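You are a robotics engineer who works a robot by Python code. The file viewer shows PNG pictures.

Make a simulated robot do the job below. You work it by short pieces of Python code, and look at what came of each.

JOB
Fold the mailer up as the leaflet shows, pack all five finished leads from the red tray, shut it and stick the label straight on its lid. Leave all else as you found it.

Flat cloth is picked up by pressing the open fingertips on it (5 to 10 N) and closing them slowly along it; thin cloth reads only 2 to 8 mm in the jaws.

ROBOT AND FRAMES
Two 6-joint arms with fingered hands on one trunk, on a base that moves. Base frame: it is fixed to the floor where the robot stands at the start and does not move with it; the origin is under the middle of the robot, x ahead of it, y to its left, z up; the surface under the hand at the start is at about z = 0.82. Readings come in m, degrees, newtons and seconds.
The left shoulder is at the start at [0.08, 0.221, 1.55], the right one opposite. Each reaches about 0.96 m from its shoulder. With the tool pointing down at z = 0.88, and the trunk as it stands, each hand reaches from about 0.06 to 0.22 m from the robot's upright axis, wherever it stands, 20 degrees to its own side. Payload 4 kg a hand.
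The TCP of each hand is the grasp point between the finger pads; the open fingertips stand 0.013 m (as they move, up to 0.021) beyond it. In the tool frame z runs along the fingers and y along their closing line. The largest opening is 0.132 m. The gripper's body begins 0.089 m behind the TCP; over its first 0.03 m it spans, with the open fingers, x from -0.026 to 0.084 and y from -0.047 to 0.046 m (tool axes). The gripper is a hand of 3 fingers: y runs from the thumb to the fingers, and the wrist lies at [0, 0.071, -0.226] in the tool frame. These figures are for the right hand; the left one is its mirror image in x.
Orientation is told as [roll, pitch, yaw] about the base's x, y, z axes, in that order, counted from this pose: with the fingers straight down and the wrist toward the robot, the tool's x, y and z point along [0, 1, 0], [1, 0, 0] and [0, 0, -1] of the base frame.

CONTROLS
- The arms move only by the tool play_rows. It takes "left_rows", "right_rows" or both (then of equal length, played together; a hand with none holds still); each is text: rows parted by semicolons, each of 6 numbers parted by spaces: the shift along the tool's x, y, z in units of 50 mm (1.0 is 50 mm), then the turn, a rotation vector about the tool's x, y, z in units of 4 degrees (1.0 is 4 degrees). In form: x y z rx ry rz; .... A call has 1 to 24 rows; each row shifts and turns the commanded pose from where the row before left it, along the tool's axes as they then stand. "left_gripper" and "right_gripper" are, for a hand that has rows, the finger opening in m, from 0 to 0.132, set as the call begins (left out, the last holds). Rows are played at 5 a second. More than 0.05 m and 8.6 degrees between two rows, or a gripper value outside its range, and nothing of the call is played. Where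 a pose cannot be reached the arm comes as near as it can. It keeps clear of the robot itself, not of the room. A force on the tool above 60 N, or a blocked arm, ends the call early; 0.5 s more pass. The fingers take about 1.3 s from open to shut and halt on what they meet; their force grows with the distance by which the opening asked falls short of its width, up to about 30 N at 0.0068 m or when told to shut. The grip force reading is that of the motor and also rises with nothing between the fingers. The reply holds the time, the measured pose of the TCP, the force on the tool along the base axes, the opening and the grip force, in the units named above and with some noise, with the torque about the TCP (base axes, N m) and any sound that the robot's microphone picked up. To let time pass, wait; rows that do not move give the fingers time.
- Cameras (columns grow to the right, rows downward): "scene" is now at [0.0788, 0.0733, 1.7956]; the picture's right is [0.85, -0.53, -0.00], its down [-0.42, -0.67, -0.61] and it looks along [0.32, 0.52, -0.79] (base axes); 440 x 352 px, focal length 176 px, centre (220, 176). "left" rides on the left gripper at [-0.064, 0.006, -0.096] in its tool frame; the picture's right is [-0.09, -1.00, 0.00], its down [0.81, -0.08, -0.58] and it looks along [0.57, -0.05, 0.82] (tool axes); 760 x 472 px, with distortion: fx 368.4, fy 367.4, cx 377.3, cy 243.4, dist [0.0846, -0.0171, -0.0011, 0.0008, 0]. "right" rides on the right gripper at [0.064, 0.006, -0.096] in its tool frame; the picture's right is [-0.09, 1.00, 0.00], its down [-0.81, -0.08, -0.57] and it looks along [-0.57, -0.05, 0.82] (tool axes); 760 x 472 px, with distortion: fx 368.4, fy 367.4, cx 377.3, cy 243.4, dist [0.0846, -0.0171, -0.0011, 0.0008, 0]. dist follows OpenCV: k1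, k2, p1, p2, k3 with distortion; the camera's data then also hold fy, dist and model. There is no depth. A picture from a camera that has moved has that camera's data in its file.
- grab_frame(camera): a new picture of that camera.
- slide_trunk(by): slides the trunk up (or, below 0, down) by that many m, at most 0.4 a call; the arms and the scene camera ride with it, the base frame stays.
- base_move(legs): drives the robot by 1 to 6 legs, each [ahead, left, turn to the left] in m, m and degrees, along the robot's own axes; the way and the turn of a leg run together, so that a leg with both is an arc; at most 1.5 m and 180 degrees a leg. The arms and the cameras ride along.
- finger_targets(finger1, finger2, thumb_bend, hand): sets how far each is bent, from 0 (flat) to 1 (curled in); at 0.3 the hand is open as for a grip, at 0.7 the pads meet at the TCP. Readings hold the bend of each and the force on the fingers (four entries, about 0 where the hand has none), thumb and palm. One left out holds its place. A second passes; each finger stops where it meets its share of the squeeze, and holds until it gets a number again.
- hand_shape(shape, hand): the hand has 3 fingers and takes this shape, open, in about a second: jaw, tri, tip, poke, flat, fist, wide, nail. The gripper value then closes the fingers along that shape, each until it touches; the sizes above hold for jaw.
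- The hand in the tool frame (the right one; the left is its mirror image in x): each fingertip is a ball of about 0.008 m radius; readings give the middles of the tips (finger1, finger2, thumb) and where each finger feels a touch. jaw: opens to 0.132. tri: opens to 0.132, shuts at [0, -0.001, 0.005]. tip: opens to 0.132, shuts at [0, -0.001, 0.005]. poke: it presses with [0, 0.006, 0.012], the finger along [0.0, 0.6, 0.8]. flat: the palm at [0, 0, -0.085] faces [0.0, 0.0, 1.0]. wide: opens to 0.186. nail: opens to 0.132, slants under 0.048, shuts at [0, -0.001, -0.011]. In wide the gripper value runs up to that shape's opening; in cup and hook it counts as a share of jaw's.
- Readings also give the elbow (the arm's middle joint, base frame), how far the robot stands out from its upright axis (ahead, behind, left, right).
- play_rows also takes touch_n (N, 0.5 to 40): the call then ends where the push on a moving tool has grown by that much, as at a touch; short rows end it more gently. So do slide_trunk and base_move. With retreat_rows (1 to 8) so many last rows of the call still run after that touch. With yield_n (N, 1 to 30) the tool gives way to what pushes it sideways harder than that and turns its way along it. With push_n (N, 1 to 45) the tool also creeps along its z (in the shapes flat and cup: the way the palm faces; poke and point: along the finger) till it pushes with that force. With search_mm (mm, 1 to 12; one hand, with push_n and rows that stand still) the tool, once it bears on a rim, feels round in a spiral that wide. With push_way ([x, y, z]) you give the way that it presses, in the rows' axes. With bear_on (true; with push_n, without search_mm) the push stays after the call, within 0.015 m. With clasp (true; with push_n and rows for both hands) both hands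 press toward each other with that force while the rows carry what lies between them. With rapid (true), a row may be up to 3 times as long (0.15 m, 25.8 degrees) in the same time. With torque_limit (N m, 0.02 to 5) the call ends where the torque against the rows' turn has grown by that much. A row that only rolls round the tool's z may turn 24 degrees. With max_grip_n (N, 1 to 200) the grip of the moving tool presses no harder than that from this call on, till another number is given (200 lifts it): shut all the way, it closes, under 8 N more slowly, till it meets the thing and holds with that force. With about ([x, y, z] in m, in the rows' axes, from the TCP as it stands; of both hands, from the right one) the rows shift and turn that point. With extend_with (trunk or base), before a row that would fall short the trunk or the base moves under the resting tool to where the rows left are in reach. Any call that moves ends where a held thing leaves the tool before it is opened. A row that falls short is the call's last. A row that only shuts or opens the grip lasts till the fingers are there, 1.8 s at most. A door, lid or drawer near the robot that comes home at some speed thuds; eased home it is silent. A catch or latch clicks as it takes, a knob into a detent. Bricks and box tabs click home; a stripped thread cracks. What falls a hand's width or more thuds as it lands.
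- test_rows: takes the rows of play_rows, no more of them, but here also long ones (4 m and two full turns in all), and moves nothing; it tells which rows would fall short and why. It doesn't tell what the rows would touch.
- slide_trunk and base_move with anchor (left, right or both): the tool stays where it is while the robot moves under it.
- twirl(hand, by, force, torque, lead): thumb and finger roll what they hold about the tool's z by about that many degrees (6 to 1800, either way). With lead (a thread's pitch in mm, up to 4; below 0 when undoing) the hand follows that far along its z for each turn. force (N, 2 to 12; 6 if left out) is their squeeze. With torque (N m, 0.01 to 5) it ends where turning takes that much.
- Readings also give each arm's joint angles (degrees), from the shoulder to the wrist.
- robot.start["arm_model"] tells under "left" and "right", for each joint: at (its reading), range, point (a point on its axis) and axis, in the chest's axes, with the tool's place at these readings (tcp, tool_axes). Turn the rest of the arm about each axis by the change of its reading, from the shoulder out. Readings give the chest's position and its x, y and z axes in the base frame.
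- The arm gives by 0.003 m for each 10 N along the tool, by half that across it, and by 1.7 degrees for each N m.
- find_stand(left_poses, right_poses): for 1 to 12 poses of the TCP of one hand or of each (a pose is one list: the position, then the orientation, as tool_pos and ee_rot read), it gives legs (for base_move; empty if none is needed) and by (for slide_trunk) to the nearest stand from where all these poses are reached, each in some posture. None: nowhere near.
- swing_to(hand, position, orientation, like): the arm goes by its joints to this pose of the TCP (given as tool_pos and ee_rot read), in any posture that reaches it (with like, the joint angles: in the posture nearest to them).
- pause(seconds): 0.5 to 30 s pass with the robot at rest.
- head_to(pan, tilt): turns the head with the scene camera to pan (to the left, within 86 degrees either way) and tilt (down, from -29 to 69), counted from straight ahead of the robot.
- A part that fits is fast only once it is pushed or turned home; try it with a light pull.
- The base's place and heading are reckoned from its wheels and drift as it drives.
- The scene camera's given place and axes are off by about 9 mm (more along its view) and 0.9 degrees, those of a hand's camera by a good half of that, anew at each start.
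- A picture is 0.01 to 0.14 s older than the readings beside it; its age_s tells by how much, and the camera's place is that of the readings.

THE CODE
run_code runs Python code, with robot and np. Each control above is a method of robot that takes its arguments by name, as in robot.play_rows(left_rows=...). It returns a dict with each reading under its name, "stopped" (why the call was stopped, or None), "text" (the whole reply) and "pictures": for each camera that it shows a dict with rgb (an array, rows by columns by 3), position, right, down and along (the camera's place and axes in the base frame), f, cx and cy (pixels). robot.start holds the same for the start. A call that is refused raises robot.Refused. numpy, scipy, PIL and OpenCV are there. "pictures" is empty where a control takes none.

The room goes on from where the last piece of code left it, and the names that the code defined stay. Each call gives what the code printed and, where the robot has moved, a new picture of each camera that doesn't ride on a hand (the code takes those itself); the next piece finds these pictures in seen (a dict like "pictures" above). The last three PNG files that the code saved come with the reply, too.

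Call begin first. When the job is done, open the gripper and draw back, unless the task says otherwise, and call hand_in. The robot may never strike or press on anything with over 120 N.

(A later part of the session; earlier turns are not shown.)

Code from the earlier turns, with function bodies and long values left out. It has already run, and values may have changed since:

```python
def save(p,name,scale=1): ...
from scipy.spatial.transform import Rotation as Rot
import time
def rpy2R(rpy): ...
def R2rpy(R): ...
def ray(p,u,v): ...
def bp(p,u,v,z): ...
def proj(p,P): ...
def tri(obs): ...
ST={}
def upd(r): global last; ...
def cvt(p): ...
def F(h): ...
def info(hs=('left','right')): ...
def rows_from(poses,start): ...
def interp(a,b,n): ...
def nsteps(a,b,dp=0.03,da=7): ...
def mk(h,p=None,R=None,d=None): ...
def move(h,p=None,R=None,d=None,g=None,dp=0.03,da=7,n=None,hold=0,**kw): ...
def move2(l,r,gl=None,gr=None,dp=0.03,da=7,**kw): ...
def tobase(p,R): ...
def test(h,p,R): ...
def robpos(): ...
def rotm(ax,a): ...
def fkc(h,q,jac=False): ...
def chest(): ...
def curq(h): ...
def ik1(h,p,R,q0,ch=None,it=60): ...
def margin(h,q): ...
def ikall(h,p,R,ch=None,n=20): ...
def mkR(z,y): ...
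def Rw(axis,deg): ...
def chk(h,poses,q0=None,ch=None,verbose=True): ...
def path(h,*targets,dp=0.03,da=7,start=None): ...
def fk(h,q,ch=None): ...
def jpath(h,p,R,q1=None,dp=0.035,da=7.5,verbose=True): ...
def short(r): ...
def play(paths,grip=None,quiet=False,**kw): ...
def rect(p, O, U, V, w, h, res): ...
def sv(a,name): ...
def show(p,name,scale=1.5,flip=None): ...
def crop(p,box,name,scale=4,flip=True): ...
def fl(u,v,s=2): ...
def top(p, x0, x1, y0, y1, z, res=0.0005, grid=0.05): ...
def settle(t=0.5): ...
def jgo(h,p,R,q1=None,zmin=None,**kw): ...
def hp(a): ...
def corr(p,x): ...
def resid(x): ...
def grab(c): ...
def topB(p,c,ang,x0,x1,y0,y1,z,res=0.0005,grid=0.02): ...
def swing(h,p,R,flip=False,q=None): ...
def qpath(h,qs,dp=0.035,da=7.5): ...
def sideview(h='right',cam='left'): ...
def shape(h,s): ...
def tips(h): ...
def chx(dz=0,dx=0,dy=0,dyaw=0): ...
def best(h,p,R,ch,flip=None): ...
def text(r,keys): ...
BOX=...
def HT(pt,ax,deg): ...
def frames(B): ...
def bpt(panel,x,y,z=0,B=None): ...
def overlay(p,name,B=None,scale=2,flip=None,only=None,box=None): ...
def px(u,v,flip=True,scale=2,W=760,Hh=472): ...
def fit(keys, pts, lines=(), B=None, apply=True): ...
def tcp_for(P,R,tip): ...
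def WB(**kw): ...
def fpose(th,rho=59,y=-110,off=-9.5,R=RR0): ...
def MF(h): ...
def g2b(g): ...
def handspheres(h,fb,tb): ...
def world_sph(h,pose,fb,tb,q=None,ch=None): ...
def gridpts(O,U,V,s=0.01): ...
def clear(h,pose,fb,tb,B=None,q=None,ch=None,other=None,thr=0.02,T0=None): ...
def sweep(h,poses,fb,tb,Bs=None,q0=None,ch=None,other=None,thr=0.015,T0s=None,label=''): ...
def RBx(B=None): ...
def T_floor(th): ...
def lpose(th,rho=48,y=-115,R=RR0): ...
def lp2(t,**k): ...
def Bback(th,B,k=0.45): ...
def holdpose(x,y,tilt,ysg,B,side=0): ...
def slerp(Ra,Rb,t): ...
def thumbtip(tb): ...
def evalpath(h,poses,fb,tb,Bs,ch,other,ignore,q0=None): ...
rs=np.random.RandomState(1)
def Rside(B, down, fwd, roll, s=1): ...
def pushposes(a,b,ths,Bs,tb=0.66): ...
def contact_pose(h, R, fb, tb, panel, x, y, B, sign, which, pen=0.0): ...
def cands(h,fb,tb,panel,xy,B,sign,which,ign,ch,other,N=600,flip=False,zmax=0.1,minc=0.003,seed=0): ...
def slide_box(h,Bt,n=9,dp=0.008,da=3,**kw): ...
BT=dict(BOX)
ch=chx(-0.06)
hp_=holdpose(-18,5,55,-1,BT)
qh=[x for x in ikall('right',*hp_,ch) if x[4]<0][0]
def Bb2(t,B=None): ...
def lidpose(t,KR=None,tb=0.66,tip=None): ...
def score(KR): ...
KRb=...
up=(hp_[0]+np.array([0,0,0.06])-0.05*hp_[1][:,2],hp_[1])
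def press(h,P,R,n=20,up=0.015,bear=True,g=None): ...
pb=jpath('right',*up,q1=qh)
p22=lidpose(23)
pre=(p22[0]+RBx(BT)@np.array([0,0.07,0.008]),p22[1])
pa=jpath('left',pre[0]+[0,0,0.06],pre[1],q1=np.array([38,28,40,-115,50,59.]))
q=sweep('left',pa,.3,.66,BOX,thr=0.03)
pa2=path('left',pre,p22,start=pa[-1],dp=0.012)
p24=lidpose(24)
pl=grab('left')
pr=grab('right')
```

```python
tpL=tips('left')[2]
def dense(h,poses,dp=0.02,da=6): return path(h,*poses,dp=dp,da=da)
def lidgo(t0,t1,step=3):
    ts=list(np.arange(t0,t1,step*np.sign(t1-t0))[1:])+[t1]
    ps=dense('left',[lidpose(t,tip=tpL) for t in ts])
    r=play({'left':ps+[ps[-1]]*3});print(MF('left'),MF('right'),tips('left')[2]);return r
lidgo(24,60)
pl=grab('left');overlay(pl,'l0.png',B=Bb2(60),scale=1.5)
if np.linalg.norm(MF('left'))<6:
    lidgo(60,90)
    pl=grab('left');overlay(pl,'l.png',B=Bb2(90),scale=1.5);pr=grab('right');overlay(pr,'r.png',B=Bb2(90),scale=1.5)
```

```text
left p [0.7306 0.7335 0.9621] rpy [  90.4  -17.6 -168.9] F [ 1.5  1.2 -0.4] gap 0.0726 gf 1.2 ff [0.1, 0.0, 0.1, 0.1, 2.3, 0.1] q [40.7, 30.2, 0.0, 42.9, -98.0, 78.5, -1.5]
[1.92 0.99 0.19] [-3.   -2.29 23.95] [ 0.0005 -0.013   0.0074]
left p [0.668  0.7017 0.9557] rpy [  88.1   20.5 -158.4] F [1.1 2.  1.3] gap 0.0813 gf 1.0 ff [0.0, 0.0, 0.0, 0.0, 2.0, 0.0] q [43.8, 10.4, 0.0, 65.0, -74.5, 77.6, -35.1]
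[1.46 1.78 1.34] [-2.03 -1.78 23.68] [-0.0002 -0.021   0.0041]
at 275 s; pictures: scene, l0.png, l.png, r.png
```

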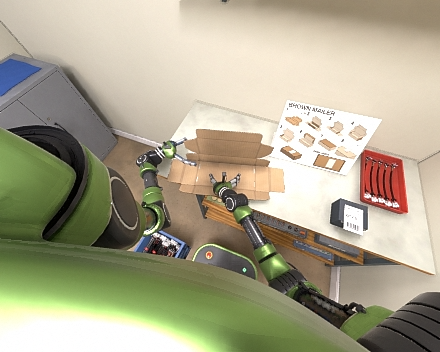

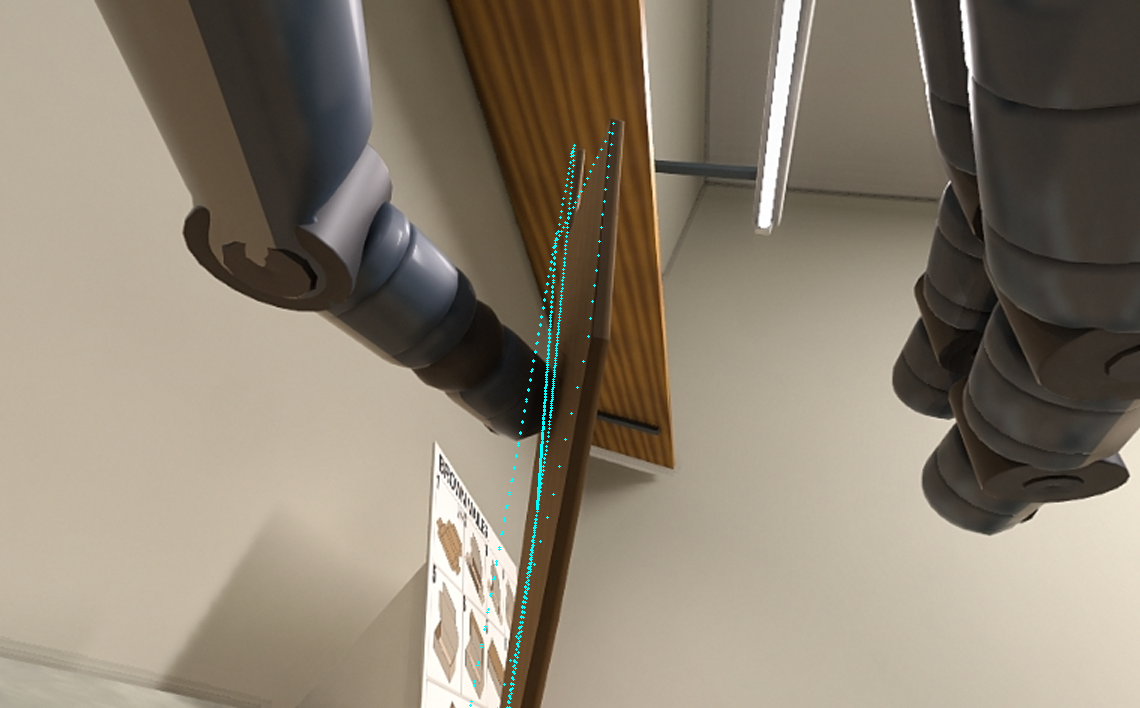

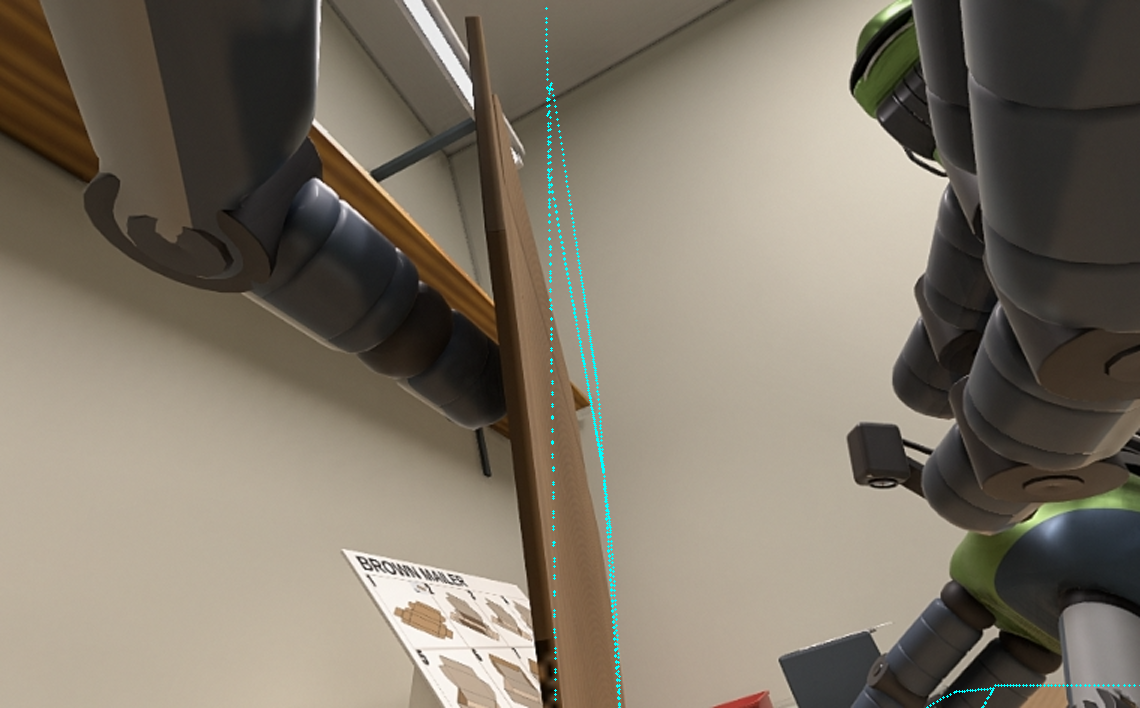

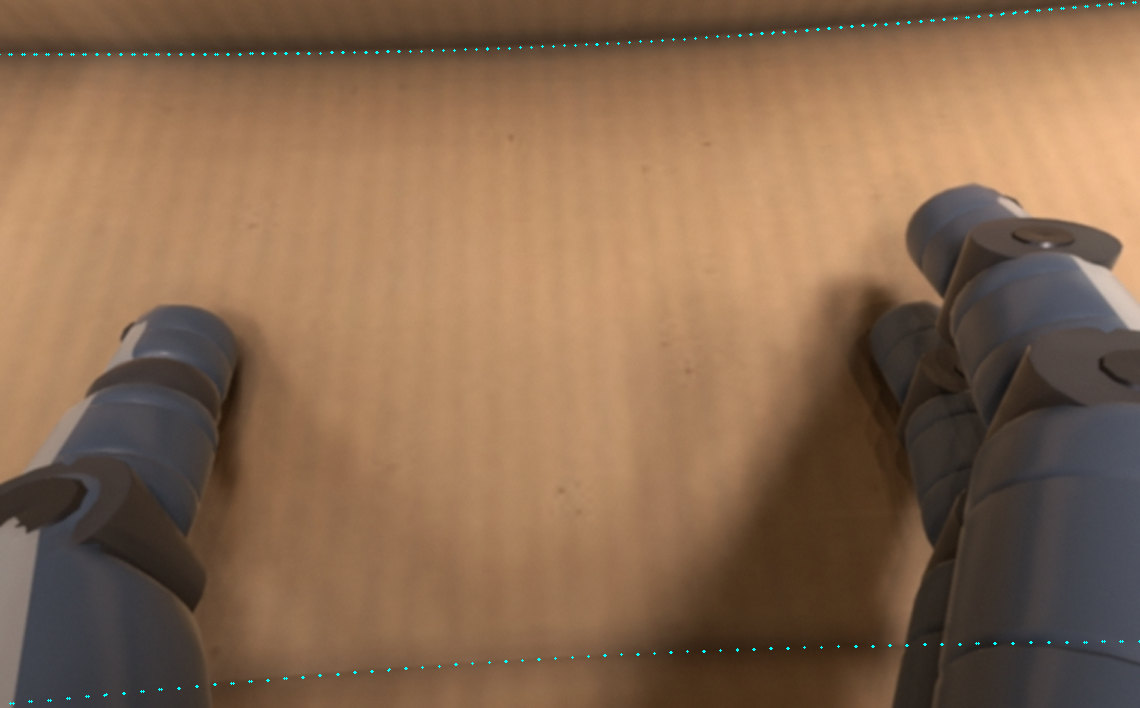

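```python
lidgo(90,115)
pl=grab('left');overlay(pl,'l0.png',B=Bb2(115),scale=1.5)
lidgo(115,62,step=4)
upd(robot.head_to(pan=8,tilt=58))
pl=grab('left');overlay(pl,'l.png',B=WB(back=88),scale=1.5)
```

```text
left p [0.6221 0.6937 0.9282] rpy [ 65.8  28.5 179.3] F [ 1.3 -0.6  2.1] gap 0.0813 gf 1.4 ff [0.0, 0.0, 0.0, 0.0, 2.2, 0.0] q [45.4, 9.9, 0.0, 72.4, -88.4, 90.9, -44.4]
[1.73 0.29 2.14] [-2.18 -1.16 23.67] [-0.0002 -0.021   0.0041]
left p [0.7272 0.728  0.9632] rpy [  89.7  -14.5 -167.6] F [-1.2  0.3  0.7] gap 0.0772 gf 0.0 ff [0.1, 0.0, 0.0, 0.1, 0.0, 0.0] q [40.7, 27.5, 0.0, 47.5, -96.7, 77.5, -2.4]
[-0.12 -0.01 -0.15] [-2.81 -1.52 23.76] [-0.0001 -0.0186  0.0062]
at 283 s; pictures: scene, l0.png, l.png
```

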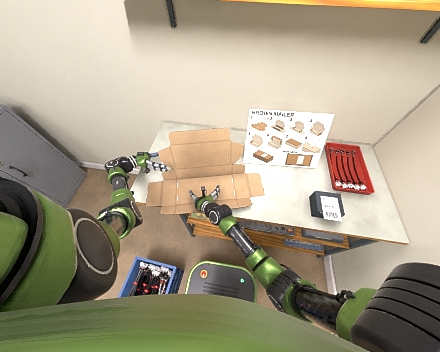

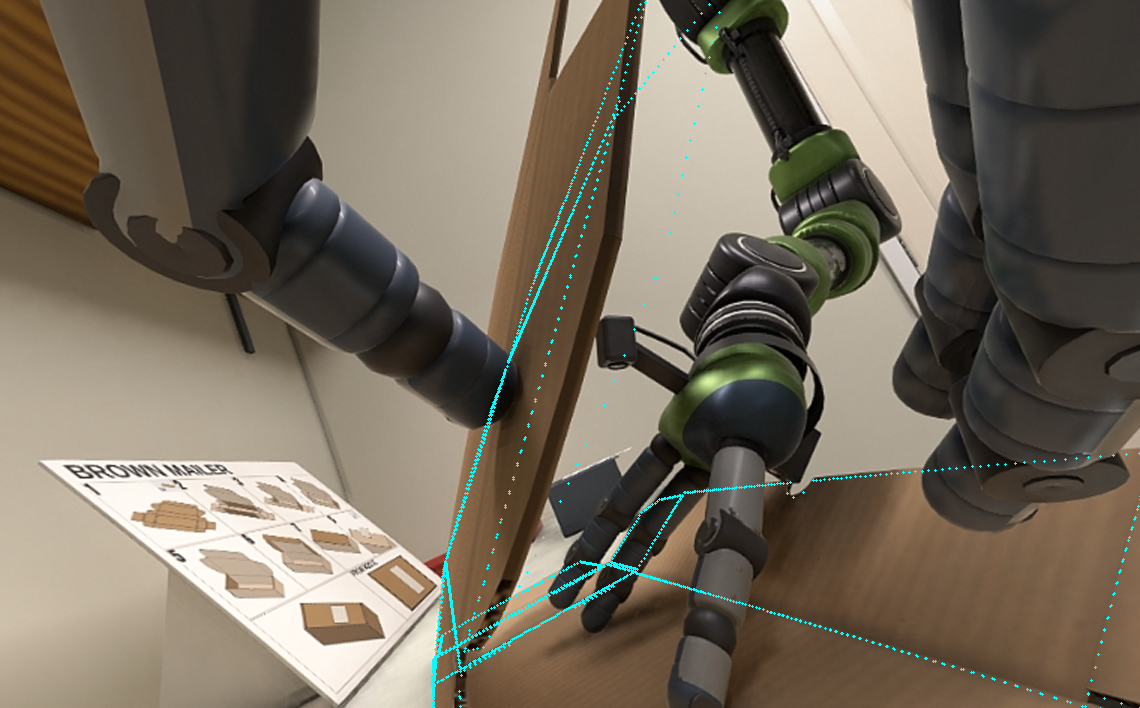

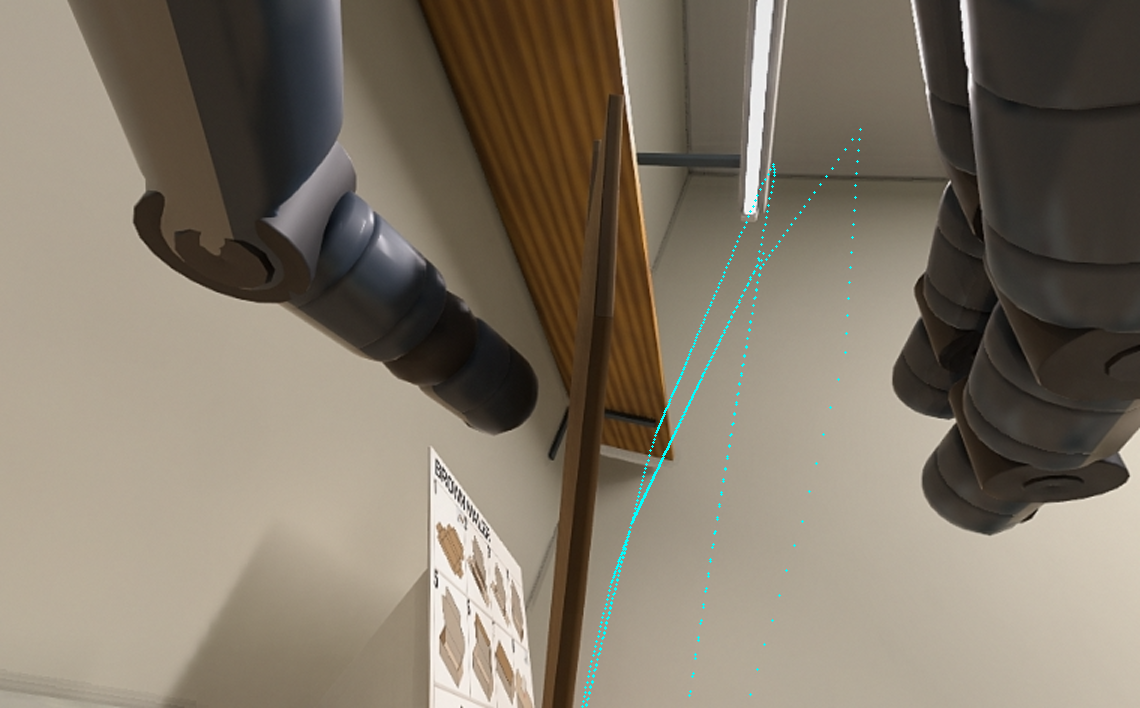

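```python
S=grab('scene');overlay(S,'s.png',B=WB(back=75),scale=5,flip=False,box=(600,500,1500,1200))
fit(['back','dL'],[(pl,'dL',269,210,px(617,96,scale=1.5)),(pl,'dL',216,210,px(603,317,scale=1.5)),(pl,'tuck',359,136,px(597,141,scale=1.5))],B=WB(back=75))
overlay(pl,'l.png',scale=1.5)
```

```text
{'back': 74.0184, 'dL': 0.3846} res [ 1.5  2.2 -1.2  6.3 -0.5  3.3]
at 283 s; pictures: s.png, l.png
```

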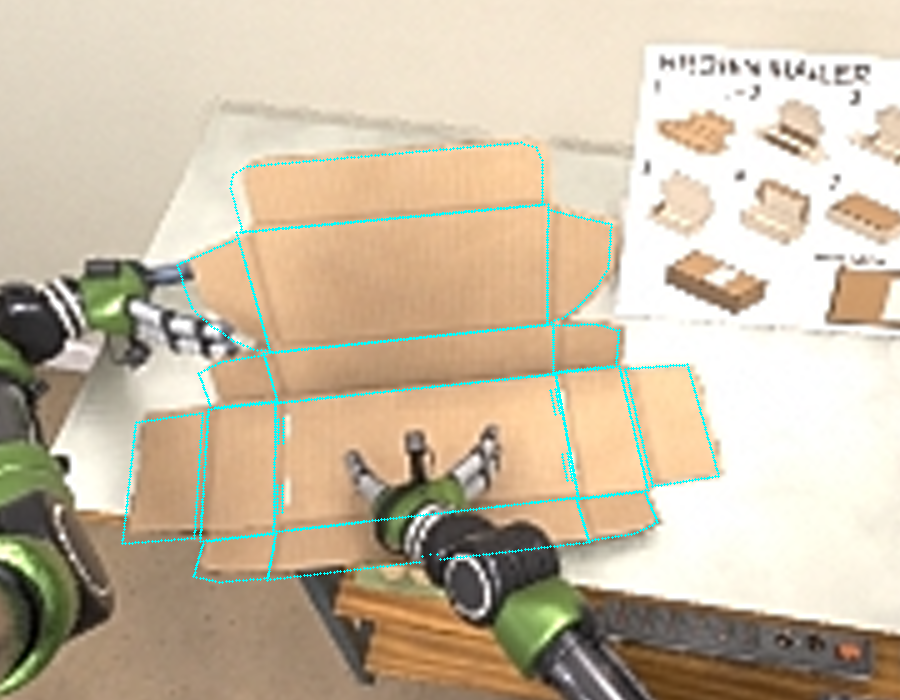

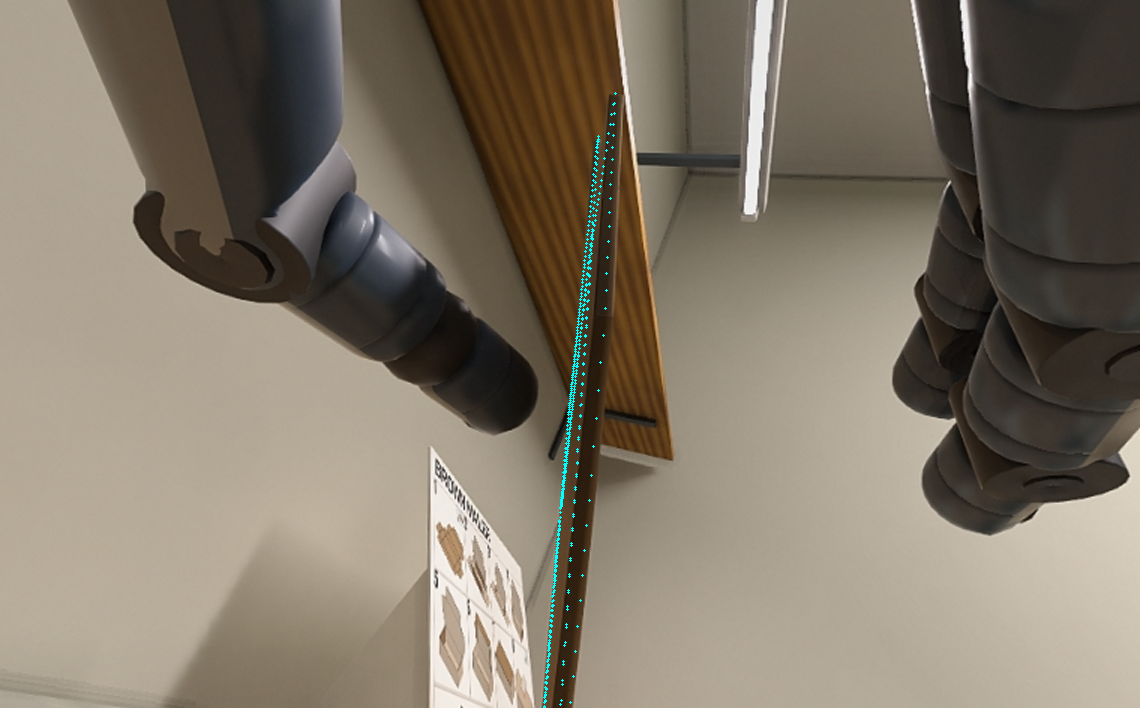

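```python
Bx=WB(back=133,lid=7,dL=4)
for x in [-20,-35,-50,-60]:
    for tilt in [52,57,62]:
        hp2=holdpose(x,0,tilt,-1,BOX);sweep('right',[hp2],.3,.3,Bx,thr=0.015,label='%d %d'%(x,tilt))
```

```text
-20 52 right q [-44, 2, 83, 28, -30, 80] -> [-44, 2, 83, 28, -30, 80] margin 63 minq2 2 bad [] | cam/lid -9@0, t_tip/floor 0@0, f_tip/floor 0@0, f_tip/table 1@0, t_tip/table 1@0, cam/tuck 8@0, wrist/tuck 9@0, f_mid/floor 12@0, t_mid/floor 13@0, f_mid/table 13@0, t_mid/table 14@0
-20 57 right q [-45, 0, 82, 31, -24, 75] -> [-45, 0, 82, 31, -24, 75] margin 62 minq2 0 bad [] | cam/lid -13@0, cam/tuck -5@0, t_tip/floor 0@0, f_tip/floor 0@0, f_tip/table 1@0, t_tip/table 1@0, f_mid/floor 10@0, t_mid/floor 11@0, f_mid/table 12@0, t_mid/table 13@0
-20 62 right q [-46, 0, 80, 37, -18, 65] -> [-46, 0, 80, 37, -18, 65] margin 61 minq2 -0 bad [] | cam/lid -6@0, cam/tuck -5@0, t_tip/floor 0@0, f_tip/floor 0@0, f_tip/table 2@0, t_tip/table 2@0, palm/front 8@0, f_mid/floor 8@0, t_mid/floor 9@0, f_mid/table 10@0, t_mid/table 11@0, neck/front 15@0
-35 52 right q [-45, 0, 86, 26, -30, 83] -> [-45, 0, 86, 26, -30, 83] margin 61 minq2 -0 bad [] | cam/lid -13@0, cam/tuck -7@0, t_tip/floor 0@0, f_tip/floor 0@0, f_tip/table 1@0, t_tip/table 1@0, f_mid/floor 12@0, t_mid/floor 13@0, f_mid/table 13@0, t_mid/table 14@0
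-35 57 right q [-46, -2, 84, 28, -24, 77] -> [-46, -2, 84, 28, -24, 77] margin 61 minq2 -2 bad [] | cam/tuck -8@0, cam/lid -7@0, t_tip/floor 0@0, f_tip/floor 0@0, f_tip/table 1@0, t_tip/table 1@0, f_mid/floor 10@0, t_mid/floor 11@0, f_mid/table 12@0, t_mid/table 13@0, palm/front 13@0
-35 62 right q [-47, -2, 82, 33, -17, 69] -> [-47, -2, 82, 33, -17, 69] margin 60 minq2 -2 bad [] | t_tip/floor 0@0, f_tip/floor 0@0, f_tip/table 2@0, t_tip/table 2@0, cam/tuck 4@0, palm/front 4@0, cam/lid 6@0, f_mid/floor 8@0, t_mid/floor 9@0, f_mid/table 10@0, f_prox/front 10@0, t_mid/table 11@0, f_mid/front 14@0
-50 52 right q [-47, -2, 88, 24, -30, 85] -> [-47, -2, 88, 24, -30, 85] margin 59 minq2 -2 bad [] | cam/tuck -10@0, cam/lid -5@0, t_tip/floor 0@0, f_tip/floor 0@0, f_tip/table 1@0, t_tip/table 1@0, f_mid/front 12@0, f_mid/floor 12@0, f_tip/front 12@0, t_mid/floor 13@0, f_mid/table 13@0, t_mid/table 14@0
-50 57 right q [-48, -4, 86, 26, -23, 80] -> [-48, -4, 86, 26, -23, 80] margin 59 minq2 -4 bad [] | t_tip/floor 0@0, f_tip/floor 0@0, cam/tuck 1@0, f_tip/table 1@0, t_tip/table 1@0, cam/lid 7@0, f_mid/front 10@0, f_mid/floor 10@0, f_prox/front 10@0, f_tip/front 11@0, t_mid/floor 11@0, f_mid/table 12@0, t_mid/table 13@0, palm/front 13@0, t_mid/front 14@0, t_prox/front 14@0, t_tip/front 14@0
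-50 62 right q [-48, -4, 84, 30, -16, 73] -> [-48, -4, 84, 30, -16, 73] margin 59 minq2 -4 bad [] | t_tip/floor 0@0, f_tip/floor 0@0, f_tip/table 2@0, t_tip/table 2@0, f_prox/front 3@0, palm/front 6@0, f_mid/front 7@0, f_mid/floor 8@0, t_prox/front 9@0, t_mid/floor 9@0, f_tip/front 10@0, f_mid/table 10@0, t_mid/front 11@0, t_mid/table 11@0, t_tip/front 12@0, cam/tuck 13@0
-60 52 right q [-47, -4, 89, 23, -29, 87] -> [-47, -4, 89, 23, -29, 87] margin 58 minq2 -4 bad [] | cam/tuck -4@0, t_tip/floor 0@0, f_tip/floor 0@0, f_tip/table 1@0, t_tip/table 1@0, cam/lid 3@0, f_tip/front 6@0, f_mid/front 7@0, f_prox/front 10@0, t_tip/front 11@0, t_mid/front 11@0, f_mid/floor 12@0, t_mid/floor 13@0, f_mid/table 13@0, t_mid/table 14@0, t_prox/front 14@0
-60 57 right q [-48, -5, 88, 24, -23, 82] -> [-48, -5, 88, 24, -23, 82] margin 59 minq2 -5 bad [] | t_tip/floor 0@0, f_tip/floor 0@0, f_tip/table 1@0, t_tip/table 1@0, f_mid/front 5@0, f_prox/front 6@0, f_tip/front 6@0, cam/tuck 8@0, t_tip/front 9@0, t_mid/front 9@0, t_prox/front 9@0, f_mid/floor 11@0, t_mid/floor 11@0, f_mid/table 12@0, t_mid/table 13@0
-60 62 right q [-49, -6, 86, 27, -16, 76] -> [-49, -6, 86, 27, -16, 76] margin 58 minq2 -6 bad [] | f_prox/front -1@0, t_tip/floor 0@0, f_tip/floor 0@0, f_tip/table 2@0, t_tip/table 2@0, f_mid/front 2@0, t_prox/front 5@0, f_tip/front 5@0, t_mid/front 6@0, t_tip/front 8@0, f_mid/floor 9@0, t_mid/floor 9@0, f_mid/table 10@0, palm/front 10@0, t_mid/table 11@0
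at 283 s; pictures: none, as the robot has not moved
```

```python
hp2=holdpose(-52,-5,60,-1,BOX)
move('right',d=[0,0,0.018],dp=0.006,quiet=True)
press('right',*hp2,n=22,up=0.014)
oth=world_sph('right',ST['right'],.3,.3,curq('right'))
KT=[22,55,85,119,136];KXY=np.array([(235,182),(225,175),(215,165),(210,160),(215,160)])
def Bb2(t,B=None):
    b=dict(B or BOX);u=min(1,max(0,(t-74)/38));b['back']=t;b['lid']=8*u;b['dL']=4*u;return b
KRb=list(KRb[:4])+[KRb[3]]
tt=[66,75,85,102,119,128,136]
def score(KR):
    e=evalpath('left',[lidpose(t,KR) for t in tt],.3,.64,[Bb2(max(t,74)) for t in tt],None,oth,['t_tip/dL','t_tip/lid'],q0=curq('left'))
    return (-99,None) if e is None else (min(e['cl']*1000,12)*2+min(e['wm'],15),e)
sb,eb=score(KRb);print(sb,eb);t0=time.time()
while time.time()-t0<12:
    K2=list(KRb);i=rs.randint(2,5);K2[i]=Rot.from_rotvec(rs.normal(0,0.1,3)).as_matrix()@K2[i]
    s_,e=score(K2)
    if s_>sb: KRb,sb,eb=K2,s_,e
print(sb,eb)
tt=list(np.arange(64,137,4))
sweep('left',[lidpose(t) for t in tt],.3,.64,[Bb2(max(t,74)) for t in tt],other=oth,thr=0.02)
```

```text
!! stopped in row 6 (right hand): the force on the tool changed by as much as was asked; the commanded pose now lies on the row's line, as far along as the tool got
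right p [0.6104 0.5099 0.8377] rpy [ 60.8  -3.3 -74.1] F [-3.6 -4.6 24. ] gap 0.1318 gf 0.1 ff [0.0, 10.2, 0.0, 0.0, 13.5, 0.0] q [-47.8, -5.5, 0.0, 85.9, 33.8, -17.8, 70.2]
37.16942962197043 {'cl': np.float64(0.011084714810985215), 'ck': 't_mid/dL', 'wm': 20.118327686871794, 'mq2': np.float64(5.6278757476035235), 'q0': array([ 40.7,  27.5,  47.4, -96.7,  77.4,  -2.4]), 'q1': array([ 47.2875,   5.6279,  76.7747, -90.8814,  94.8817, -46.7363])}
39 {'cl': np.float64(0.013339759123935448), 'ck': 't_mid/dL', 'wm': 20.118327686816272, 'mq2': np.float64(5.627875747649043), 'q0': array([ 40.7,  27.5,  47.4, -96.7,  77.4,  -2.4]), 'q1': array([ 47.2875,   5.6279,  76.7747, -90.8814,  94.8817, -46.7363])}
 left q [40, 39, 22, -91, 77, -17] -> [47, 6, 77, -91, 95, -47] margin 20 minq2 6 bad [] | t_tip/dL 4@17, t_tip/lid 8@18, t_mid/dL 13@5
at 289 s; pictures: scene
```

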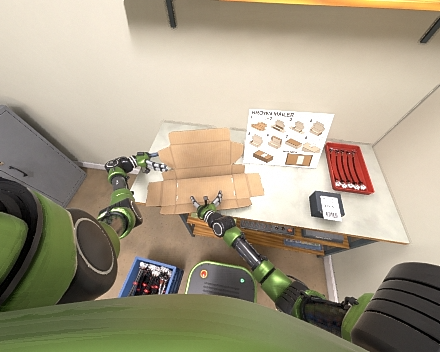

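```python
tpL=np.array([0,-0.021,0.004])
lidgo(68,120,step=4)
lidgo(120,128)
pl0=grab('left');overlay(pl0,'l0.png',B=Bb2(128),scale=1.5)
for i in range(3):
    settle(3);print(MF('left'),last['left_finger forces'],last['left_gripper_force'])
lidgo(128,80,step=4)
pl=grab('left');overlay(pl,'l.png',B=WB(back=88),scale=1.5)
```

```text
left p [0.6086 0.6892 0.9328] rpy [ 62.   28.8 175.3] F [1.2 0.5 1.3] gap 0.0784 gf 1.1 ff [0.0, 0.0, 0.0, 0.0, 2.0, 0.0] q [45.7, 8.2, 0.0, 77.0, -90.5, 93.2, -44.2]
[1.37 0.86 1.3 ] [-1.05 -3.34 20.27] [ 0.0005 -0.0194  0.0056]
left p [0.5919 0.6866 0.92  ] rpy [ 62.   28.8 175.3] F [ 2.3 -0.2  1.6] gap 0.079 gf 1.6 ff [0.1, 0.1, 0.1, 0.1, 2.0, 0.1] q [47.0, 6.3, 0.0, 77.4, -90.7, 94.5, -45.8]
[2.06 0.71 0.43] [-3.8  -2.78 23.59] [ 0.0005 -0.0194  0.0056]
[1.77 0.83 0.48] [0.0, 0.1, 0.1, 0.1, 1.7, 0.0] 0.5
[1.66 0.75 0.4 ] [0.0, 0.1, 0.0, 0.0, 1.5, 0.0] 0.7
[1.52 0.45 0.57] [0.1, 0.0, 0.0, 0.0, 1.5, 0.0] 0.8
left p [0.7028 0.7122 0.9577] rpy [  94.6   10.6 -162.4] F [-0.1 -0.1 -0.1] gap 0.0773 gf 0.0 ff [0.1, 0.1, 0.0, 0.0, 0.0, 0.0] q [41.4, 21.7, 0.0, 46.6, -74.8, 80.1, -29.6]
[-0.2  -0.23 -0.34] [-2.84 -2.81 22.81] [ 0.0001 -0.018   0.0062]
at 306 s; pictures: scene, l0.png, l.png
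```

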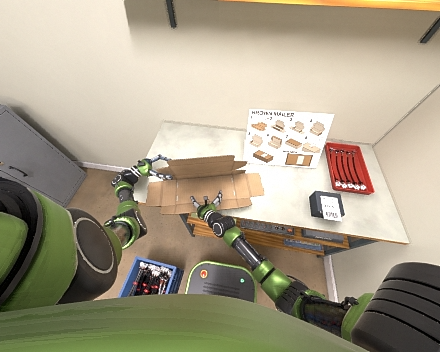

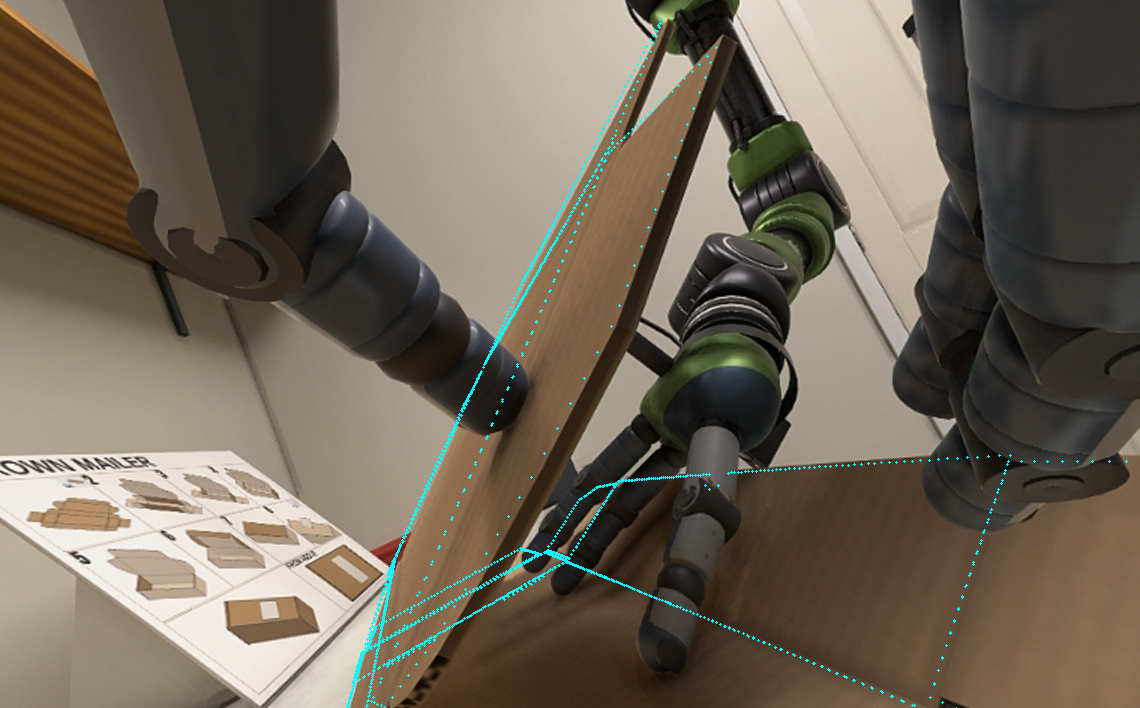

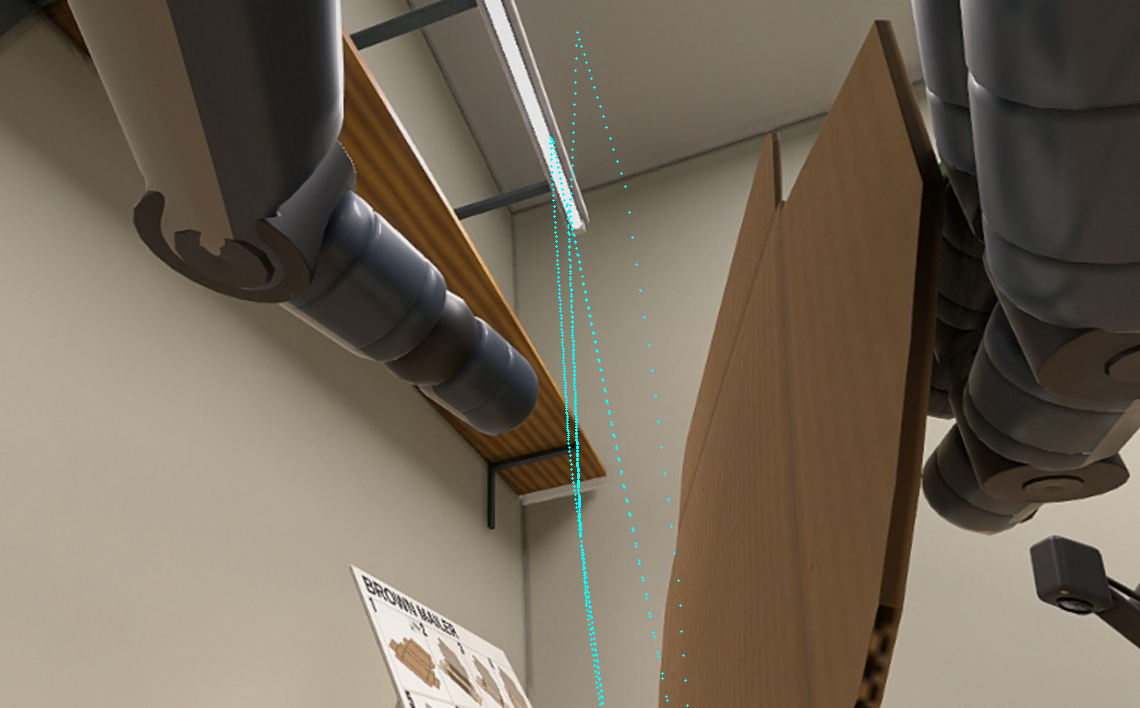

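```python
fit(['back','lid','dL'],[(pl,'dL',269,210,px(883,21,scale=1.5)),(pl,'dL',216,210,px(934,182,scale=1.5)),(pl,'tuck',359,136,px(774,134,scale=1.5)),(pl,'lid',298.5,147,px(783,203,scale=1.5)),(pl,'dL',195,199,px(890,606,scale=1.5))][:4],B=WB(back=105))
overlay(pl,'l0.png',scale=1.5)
settle(15)
pl=grab('left');overlay(pl,'l.png',scale=1.5)
```

```text
{'back': 104.2115, 'lid': 2.5811, 'dL': 0.474} res [-0.5 -0.7  0.3  0.4  1.   0.3 -0.8  0.4]
at 321 s; pictures: scene, l0.png, l.png
```

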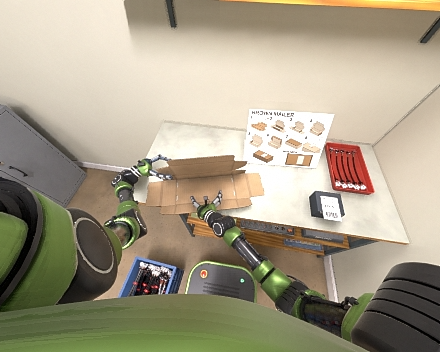

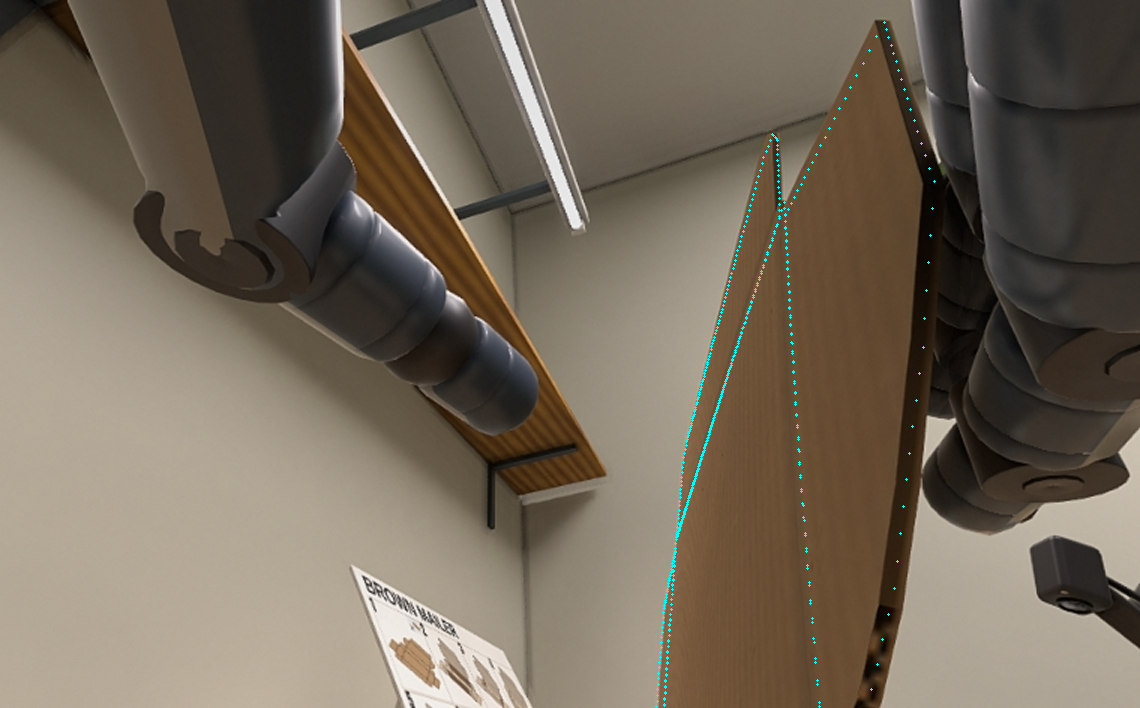

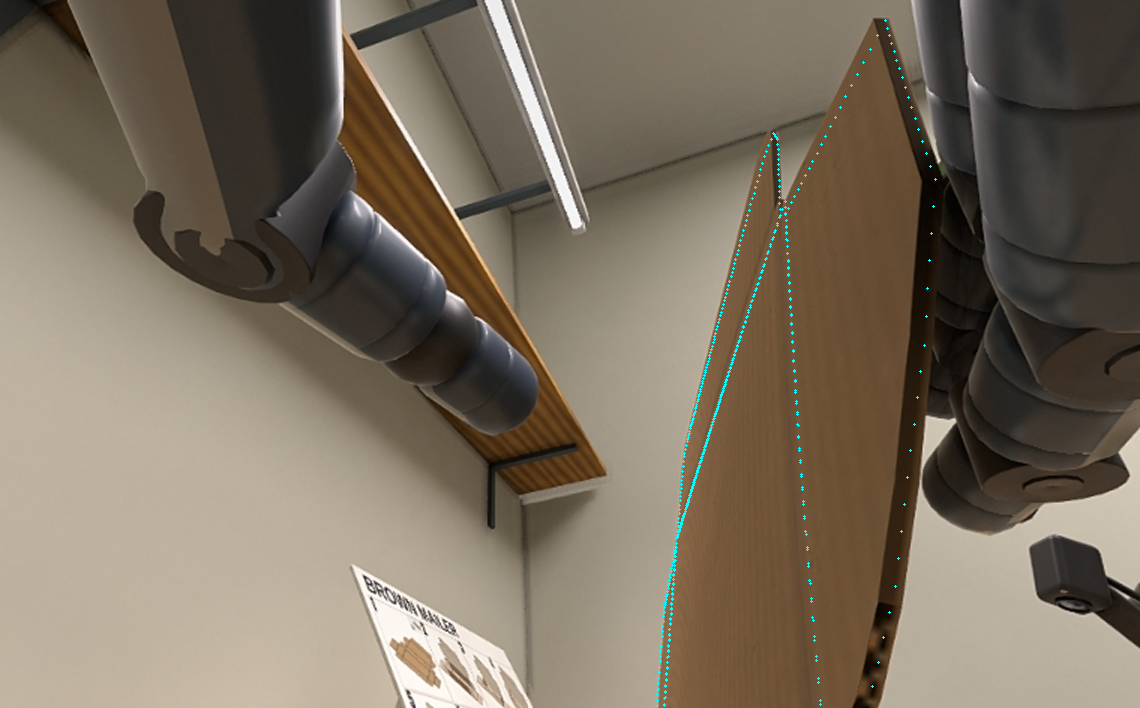

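```python
info('left');print(clear('left',ST['left'],.3,.65,BOX,thr=0.02))
C,r_,n_=world_sph('left',ST['left'],.3,.65);T=frames(BOX)['lid']
for i in range(len(n_)):
    if 'tip' in n_[i] and r_[i]<0.00801: print(n_[i],((C[i]-T[:3,3])@T[:3,:3]*1000).round())
def rel_pose(pose,panel,B0,B1):
    D=frames(B1)[panel]@np.linalg.inv(frames(B0)[panel]);return (D[:3,:3]@pose[0]+D[:3,3],D[:3,:3]@pose[1])
R_now=ST['left'][1]
tt=[112,104,95,85,75,65,60]
def backpose(t,R,xy=(215,172)): return contact_pose('left',R,.3,.65,'lid',*xy,WB(back=t,lid=2.5-10*min(1,max(0,(104-t)/24))),1,['f_tip'])
Bs=[WB(back=min(t,104),lid=2.5-10*min(1,max(0,(104-t)/24))) for t in tt]
def sc(Ra,Rb):
    e=evalpath('left',[backpose(t,slerp(Ra,Rb,(112-t)/52)) for t in tt],.3,.65,Bs,None,oth,['f_tip/dL','f_tip/lid'],q0=curq('left'))
    return (-99,None) if e is None else (min(e['cl']*1000,10)*2+min(e['wm'],15)-0.05*np.degrees(Rot.from_matrix(R_now.T@Ra).magnitude()),e)
Ra,Rb=R_now,KRb[1];sb,eb=sc(Ra,Rb);t0=time.time()
while time.time()-t0<15:
    a,b=Ra,Rb;d=Rot.from_rotvec(rs.normal(0,0.15,3)).as_matrix()
    if rs.rand()<.5:a=d@a
    else:b=d@b
    s_,e=sc(a,b)
    if s_>sb:Ra,Rb,sb,eb=a,b,s_,e
print(sb,eb)
pa=path('left',backpose(112,Ra),dp=0.01,da=4);sweep('left',pa,.3,.65,BOX,other=oth)
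```

```text
left p [0.703  0.7122 0.9575] rpy [  94.5   10.6 -162.4] F [-0.4  0.5  0.1] gap 0.0773 gf 0.1 ff [0.1, 0.1, 0.1, 0.0, 0.1, 0.0] q [41.4, 21.6, 0.0, 46.7, -74.8, 80.1, -29.6]
{'f_tip/lid': np.float64(0.01901692112426042), 'f_prox/dL': np.float64(0.007332266613199587), 'f_mid/dL': np.float64(0.008332266613199586), 'f_tip/dL': np.float64(0.015342588800593476)}
f_tip [222. 161.  24.]
f_tip [198. 159.  27.]
t_tip [200. 164. -65.]
33.756981529986085 {'cl': np.float64(0.009958339717355706), 'ck': 'cam/iL', 'wm': np.float64(46.80885564167737), 'mq2': np.float64(8.656978543624023), 'q0': array([ 41.4,  21.6,  46.7, -74.8,  80.1, -29.6]), 'q1': array([  37.2776,   18.6473,   67.2771, -114.0209,   41.8089,   12.9085])}
 left q [42, 20, 48, -72, 78, -30] -> [45, 10, 56, -60, 67, -35] margin 37 minq2 10 bad [] | cam/iL 10@5, cam/table 11@5, f_prox/dL 13@0, f_mid/dL 14@0
at 321 s; pictures: none, as the robot has not moved
```

```python
def bgo(t0,t1,hold=3,step=4):
    ts=list(np.arange(t0,t1,step*np.sign(t1-t0))[1:])+[t1]
    ps=dense('left',[backpose(t,slerp(Ra,Rb,(112-t)/52)) for t in ts],dp=0.012,da=4)
    r=play({'left':ps+[ps[-1]]*hold});print(MF('left'),tips('left')[:2]);return r
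bgo(112,108,step=4)
bgo(108,70)
settle(3);print(MF('left'))
pl0=grab('left');overlay(pl0,'l0.png',B=WB(back=70,lid=-7),scale=1.5)
bgo(70,100)
pl=grab('left');overlay(pl,'l.png',B=WB(back=90,lid=1),scale=1.5)
```

```text
left p [0.689  0.7513 0.9477] rpy [ 100.     8.4 -138.8] F [-0.2 -0.7 -0.1] gap 0.0773 gf 0.1 ff [0.0, 0.1, 0.0, 0.0, 0.0, 0.1] q [45.4, 9.0, 0.0, 59.8, -62.7, 64.1, -31.8]
[0.24 0.16 0.21] [[-0.0124  0.074   0.0056]
 [ 0.0121  0.0736  0.0066]]
left p [0.7846 0.7825 0.9594] rpy [  79.5   -6.1 -133.9] F [-0.6 -0.3 -0.1] gap 0.0721 gf 0.3 ff [0.5, 0.1, 0.1, 0.0, 0.0, 0.0] q [39.0, 14.9, 0.0, 71.1, -103.2, 43.8, 4.8]
[-0.69 -0.27  0.12] [[-0.0118  0.0685  0.0071]
 [ 0.0117  0.0742  0.005 ]]
[-0.36  0.01  0.16]
left p [0.7107 0.7532 0.9514] rpy [  96.     6.  -138.1] F [-0.1  0.1 -0.4] gap 0.077 gf 0.0 ff [0.0, 0.0, 0.1, 0.1, 0.0, 0.1] q [43.8, 8.8, 0.0, 64.3, -68.2, 57.7, -26.9]
[ 0.01  0.05 -0.26] [[-0.0118  0.074   0.0049]
 [ 0.0117  0.0742  0.005 ]]
at 333 s; pictures: scene, l0.png, l.png
```

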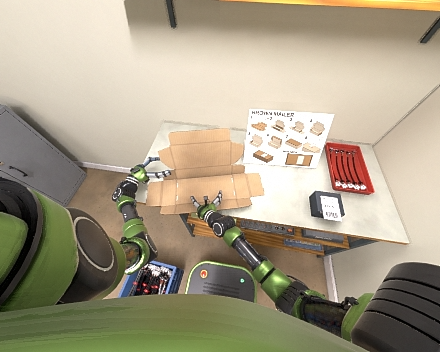

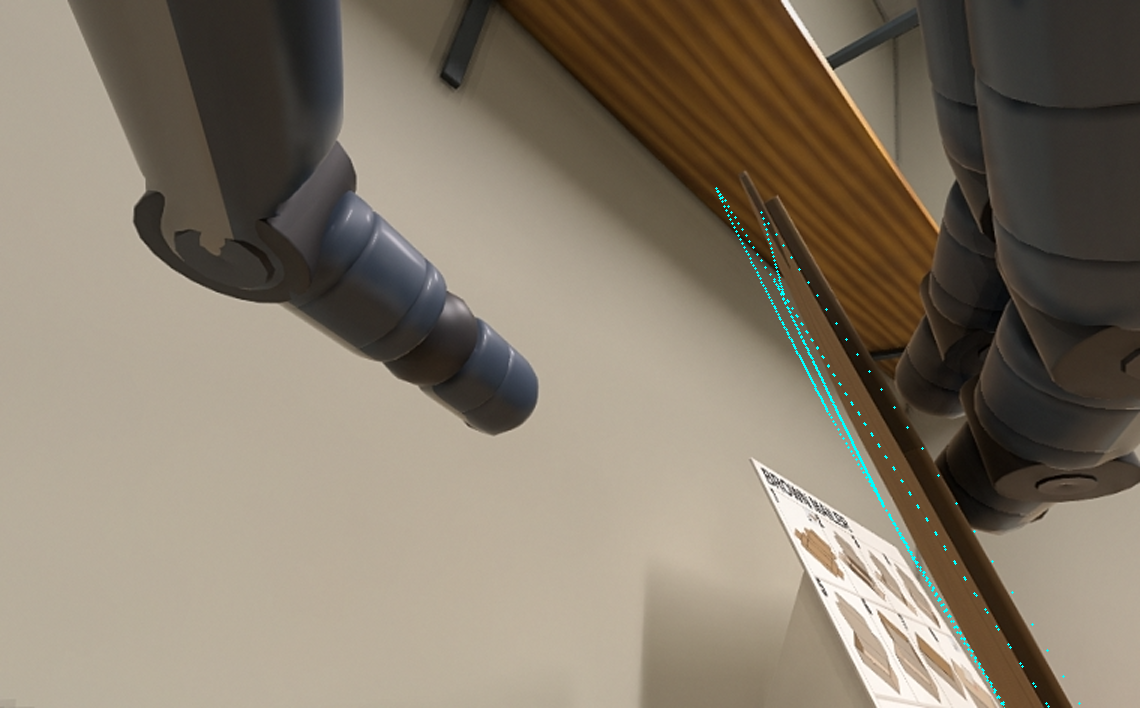

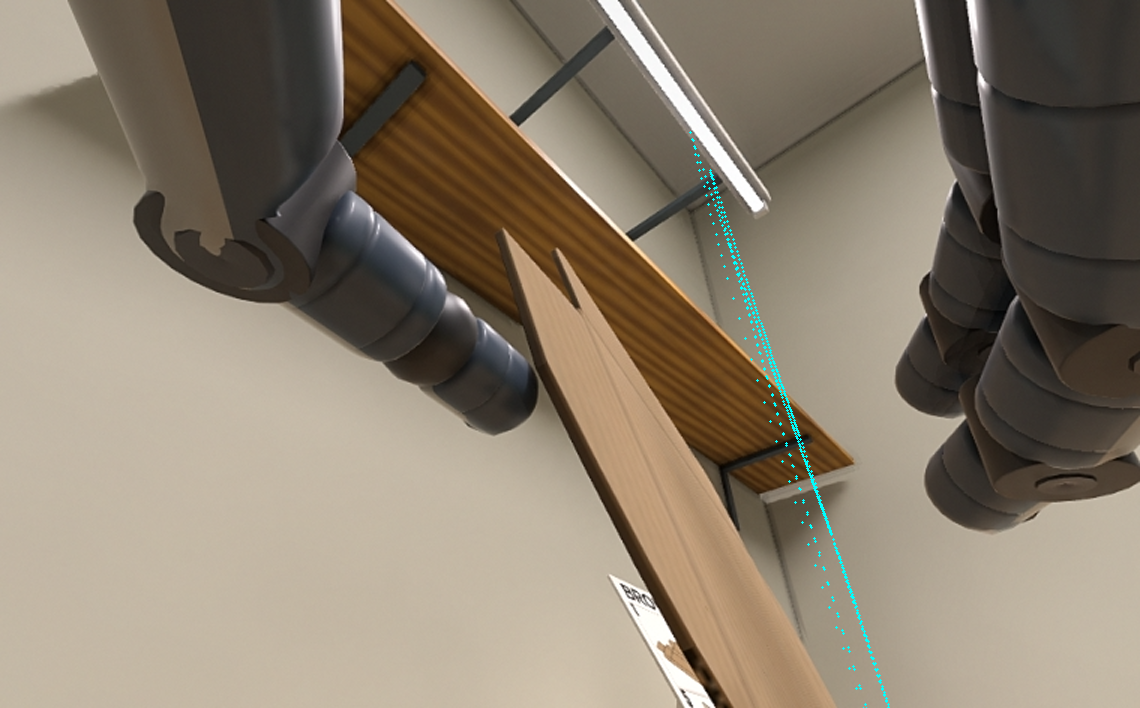

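```python
s15=dict(scale=1.5)
fit(['back','lid'],[(pl0,'dL',269,210,px(776,198,**s15)),(pl0,'tuck',359,136,px(745,172,**s15))],B=WB(back=70,dL=-1),apply=False)
fit(['back','lid'],[(pl,'dL',269,210,px(502,230,**s15)),(pl,'tuck',359,136,px(557,250,**s15)),(pl,'lid',298.5,147,px(579,308,**s15))],B=WB(back=75))
def Bb2(t,B=None):
    b=dict(B or BOX);u=min(1,max(0,(t-74)/38));b['back']=t;b['lid']=6*u;b['dL']=3*u;return b
pa=path('left',lidpose(72,tip=tpL),dp=0.012,da=4);sweep('left',pa,.3,.65,BOX,other=oth)
play({'left':pa},quiet=True)
lidgo(72,97);pl0=grab('left');overlay(pl0,'l0.png',B=Bb2(97),scale=1.5)
lidgo(97,76)
pl=grab('left');overlay(pl,'l.png',B=WB(back=85,lid=0.5),scale=1.5)
```

```text
{'back': 66.4773, 'lid': 0.9895} res [-0.6 -3.3  0.3  0.6]
{'back': 70.8025, 'lid': 5.8521} res [ 0.1  1.1 -0.1  3.6  2.4 -0.2]
 left q [44, 12, 60, -70, 61, -26] -> [41, 28, 40, -83, 78, -21] margin 37 minq2 12 bad [] | t_tip/dL 1@7, t_mid/dL 8@2
left p [0.6622 0.7008 0.9517] rpy [  85.3   23.3 -167.5] F [ 0.9 -0.2  0.5] gap 0.0773 gf 0.1 ff [0.1, 0.0, 0.0, 0.1, 0.6, 0.0] q [43.7, 15.4, 0.0, 58.6, -77.0, 86.1, -38.2]
[ 0.45 -0.07  0.56] [-1.34 -2.66 21.03] [ 0.0001 -0.018   0.0062]
left p [0.7104 0.719  0.9571] rpy [  93.5    4.6 -163.7] F [ 0.9 -0.9  0.2] gap 0.0772 gf 0.1 ff [0.1, 0.1, 0.1, 0.0, 0.0, 0.0] q [41.5, 23.2, 0.0, 46.4, -79.5, 78.6, -23.6]
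[ 0.14  0.05 -0.4 ] [-1.99 -2.47 21.88] [ 0.0001 -0.018   0.0062]
at 340 s; pictures: scene, l0.png, l.png
```

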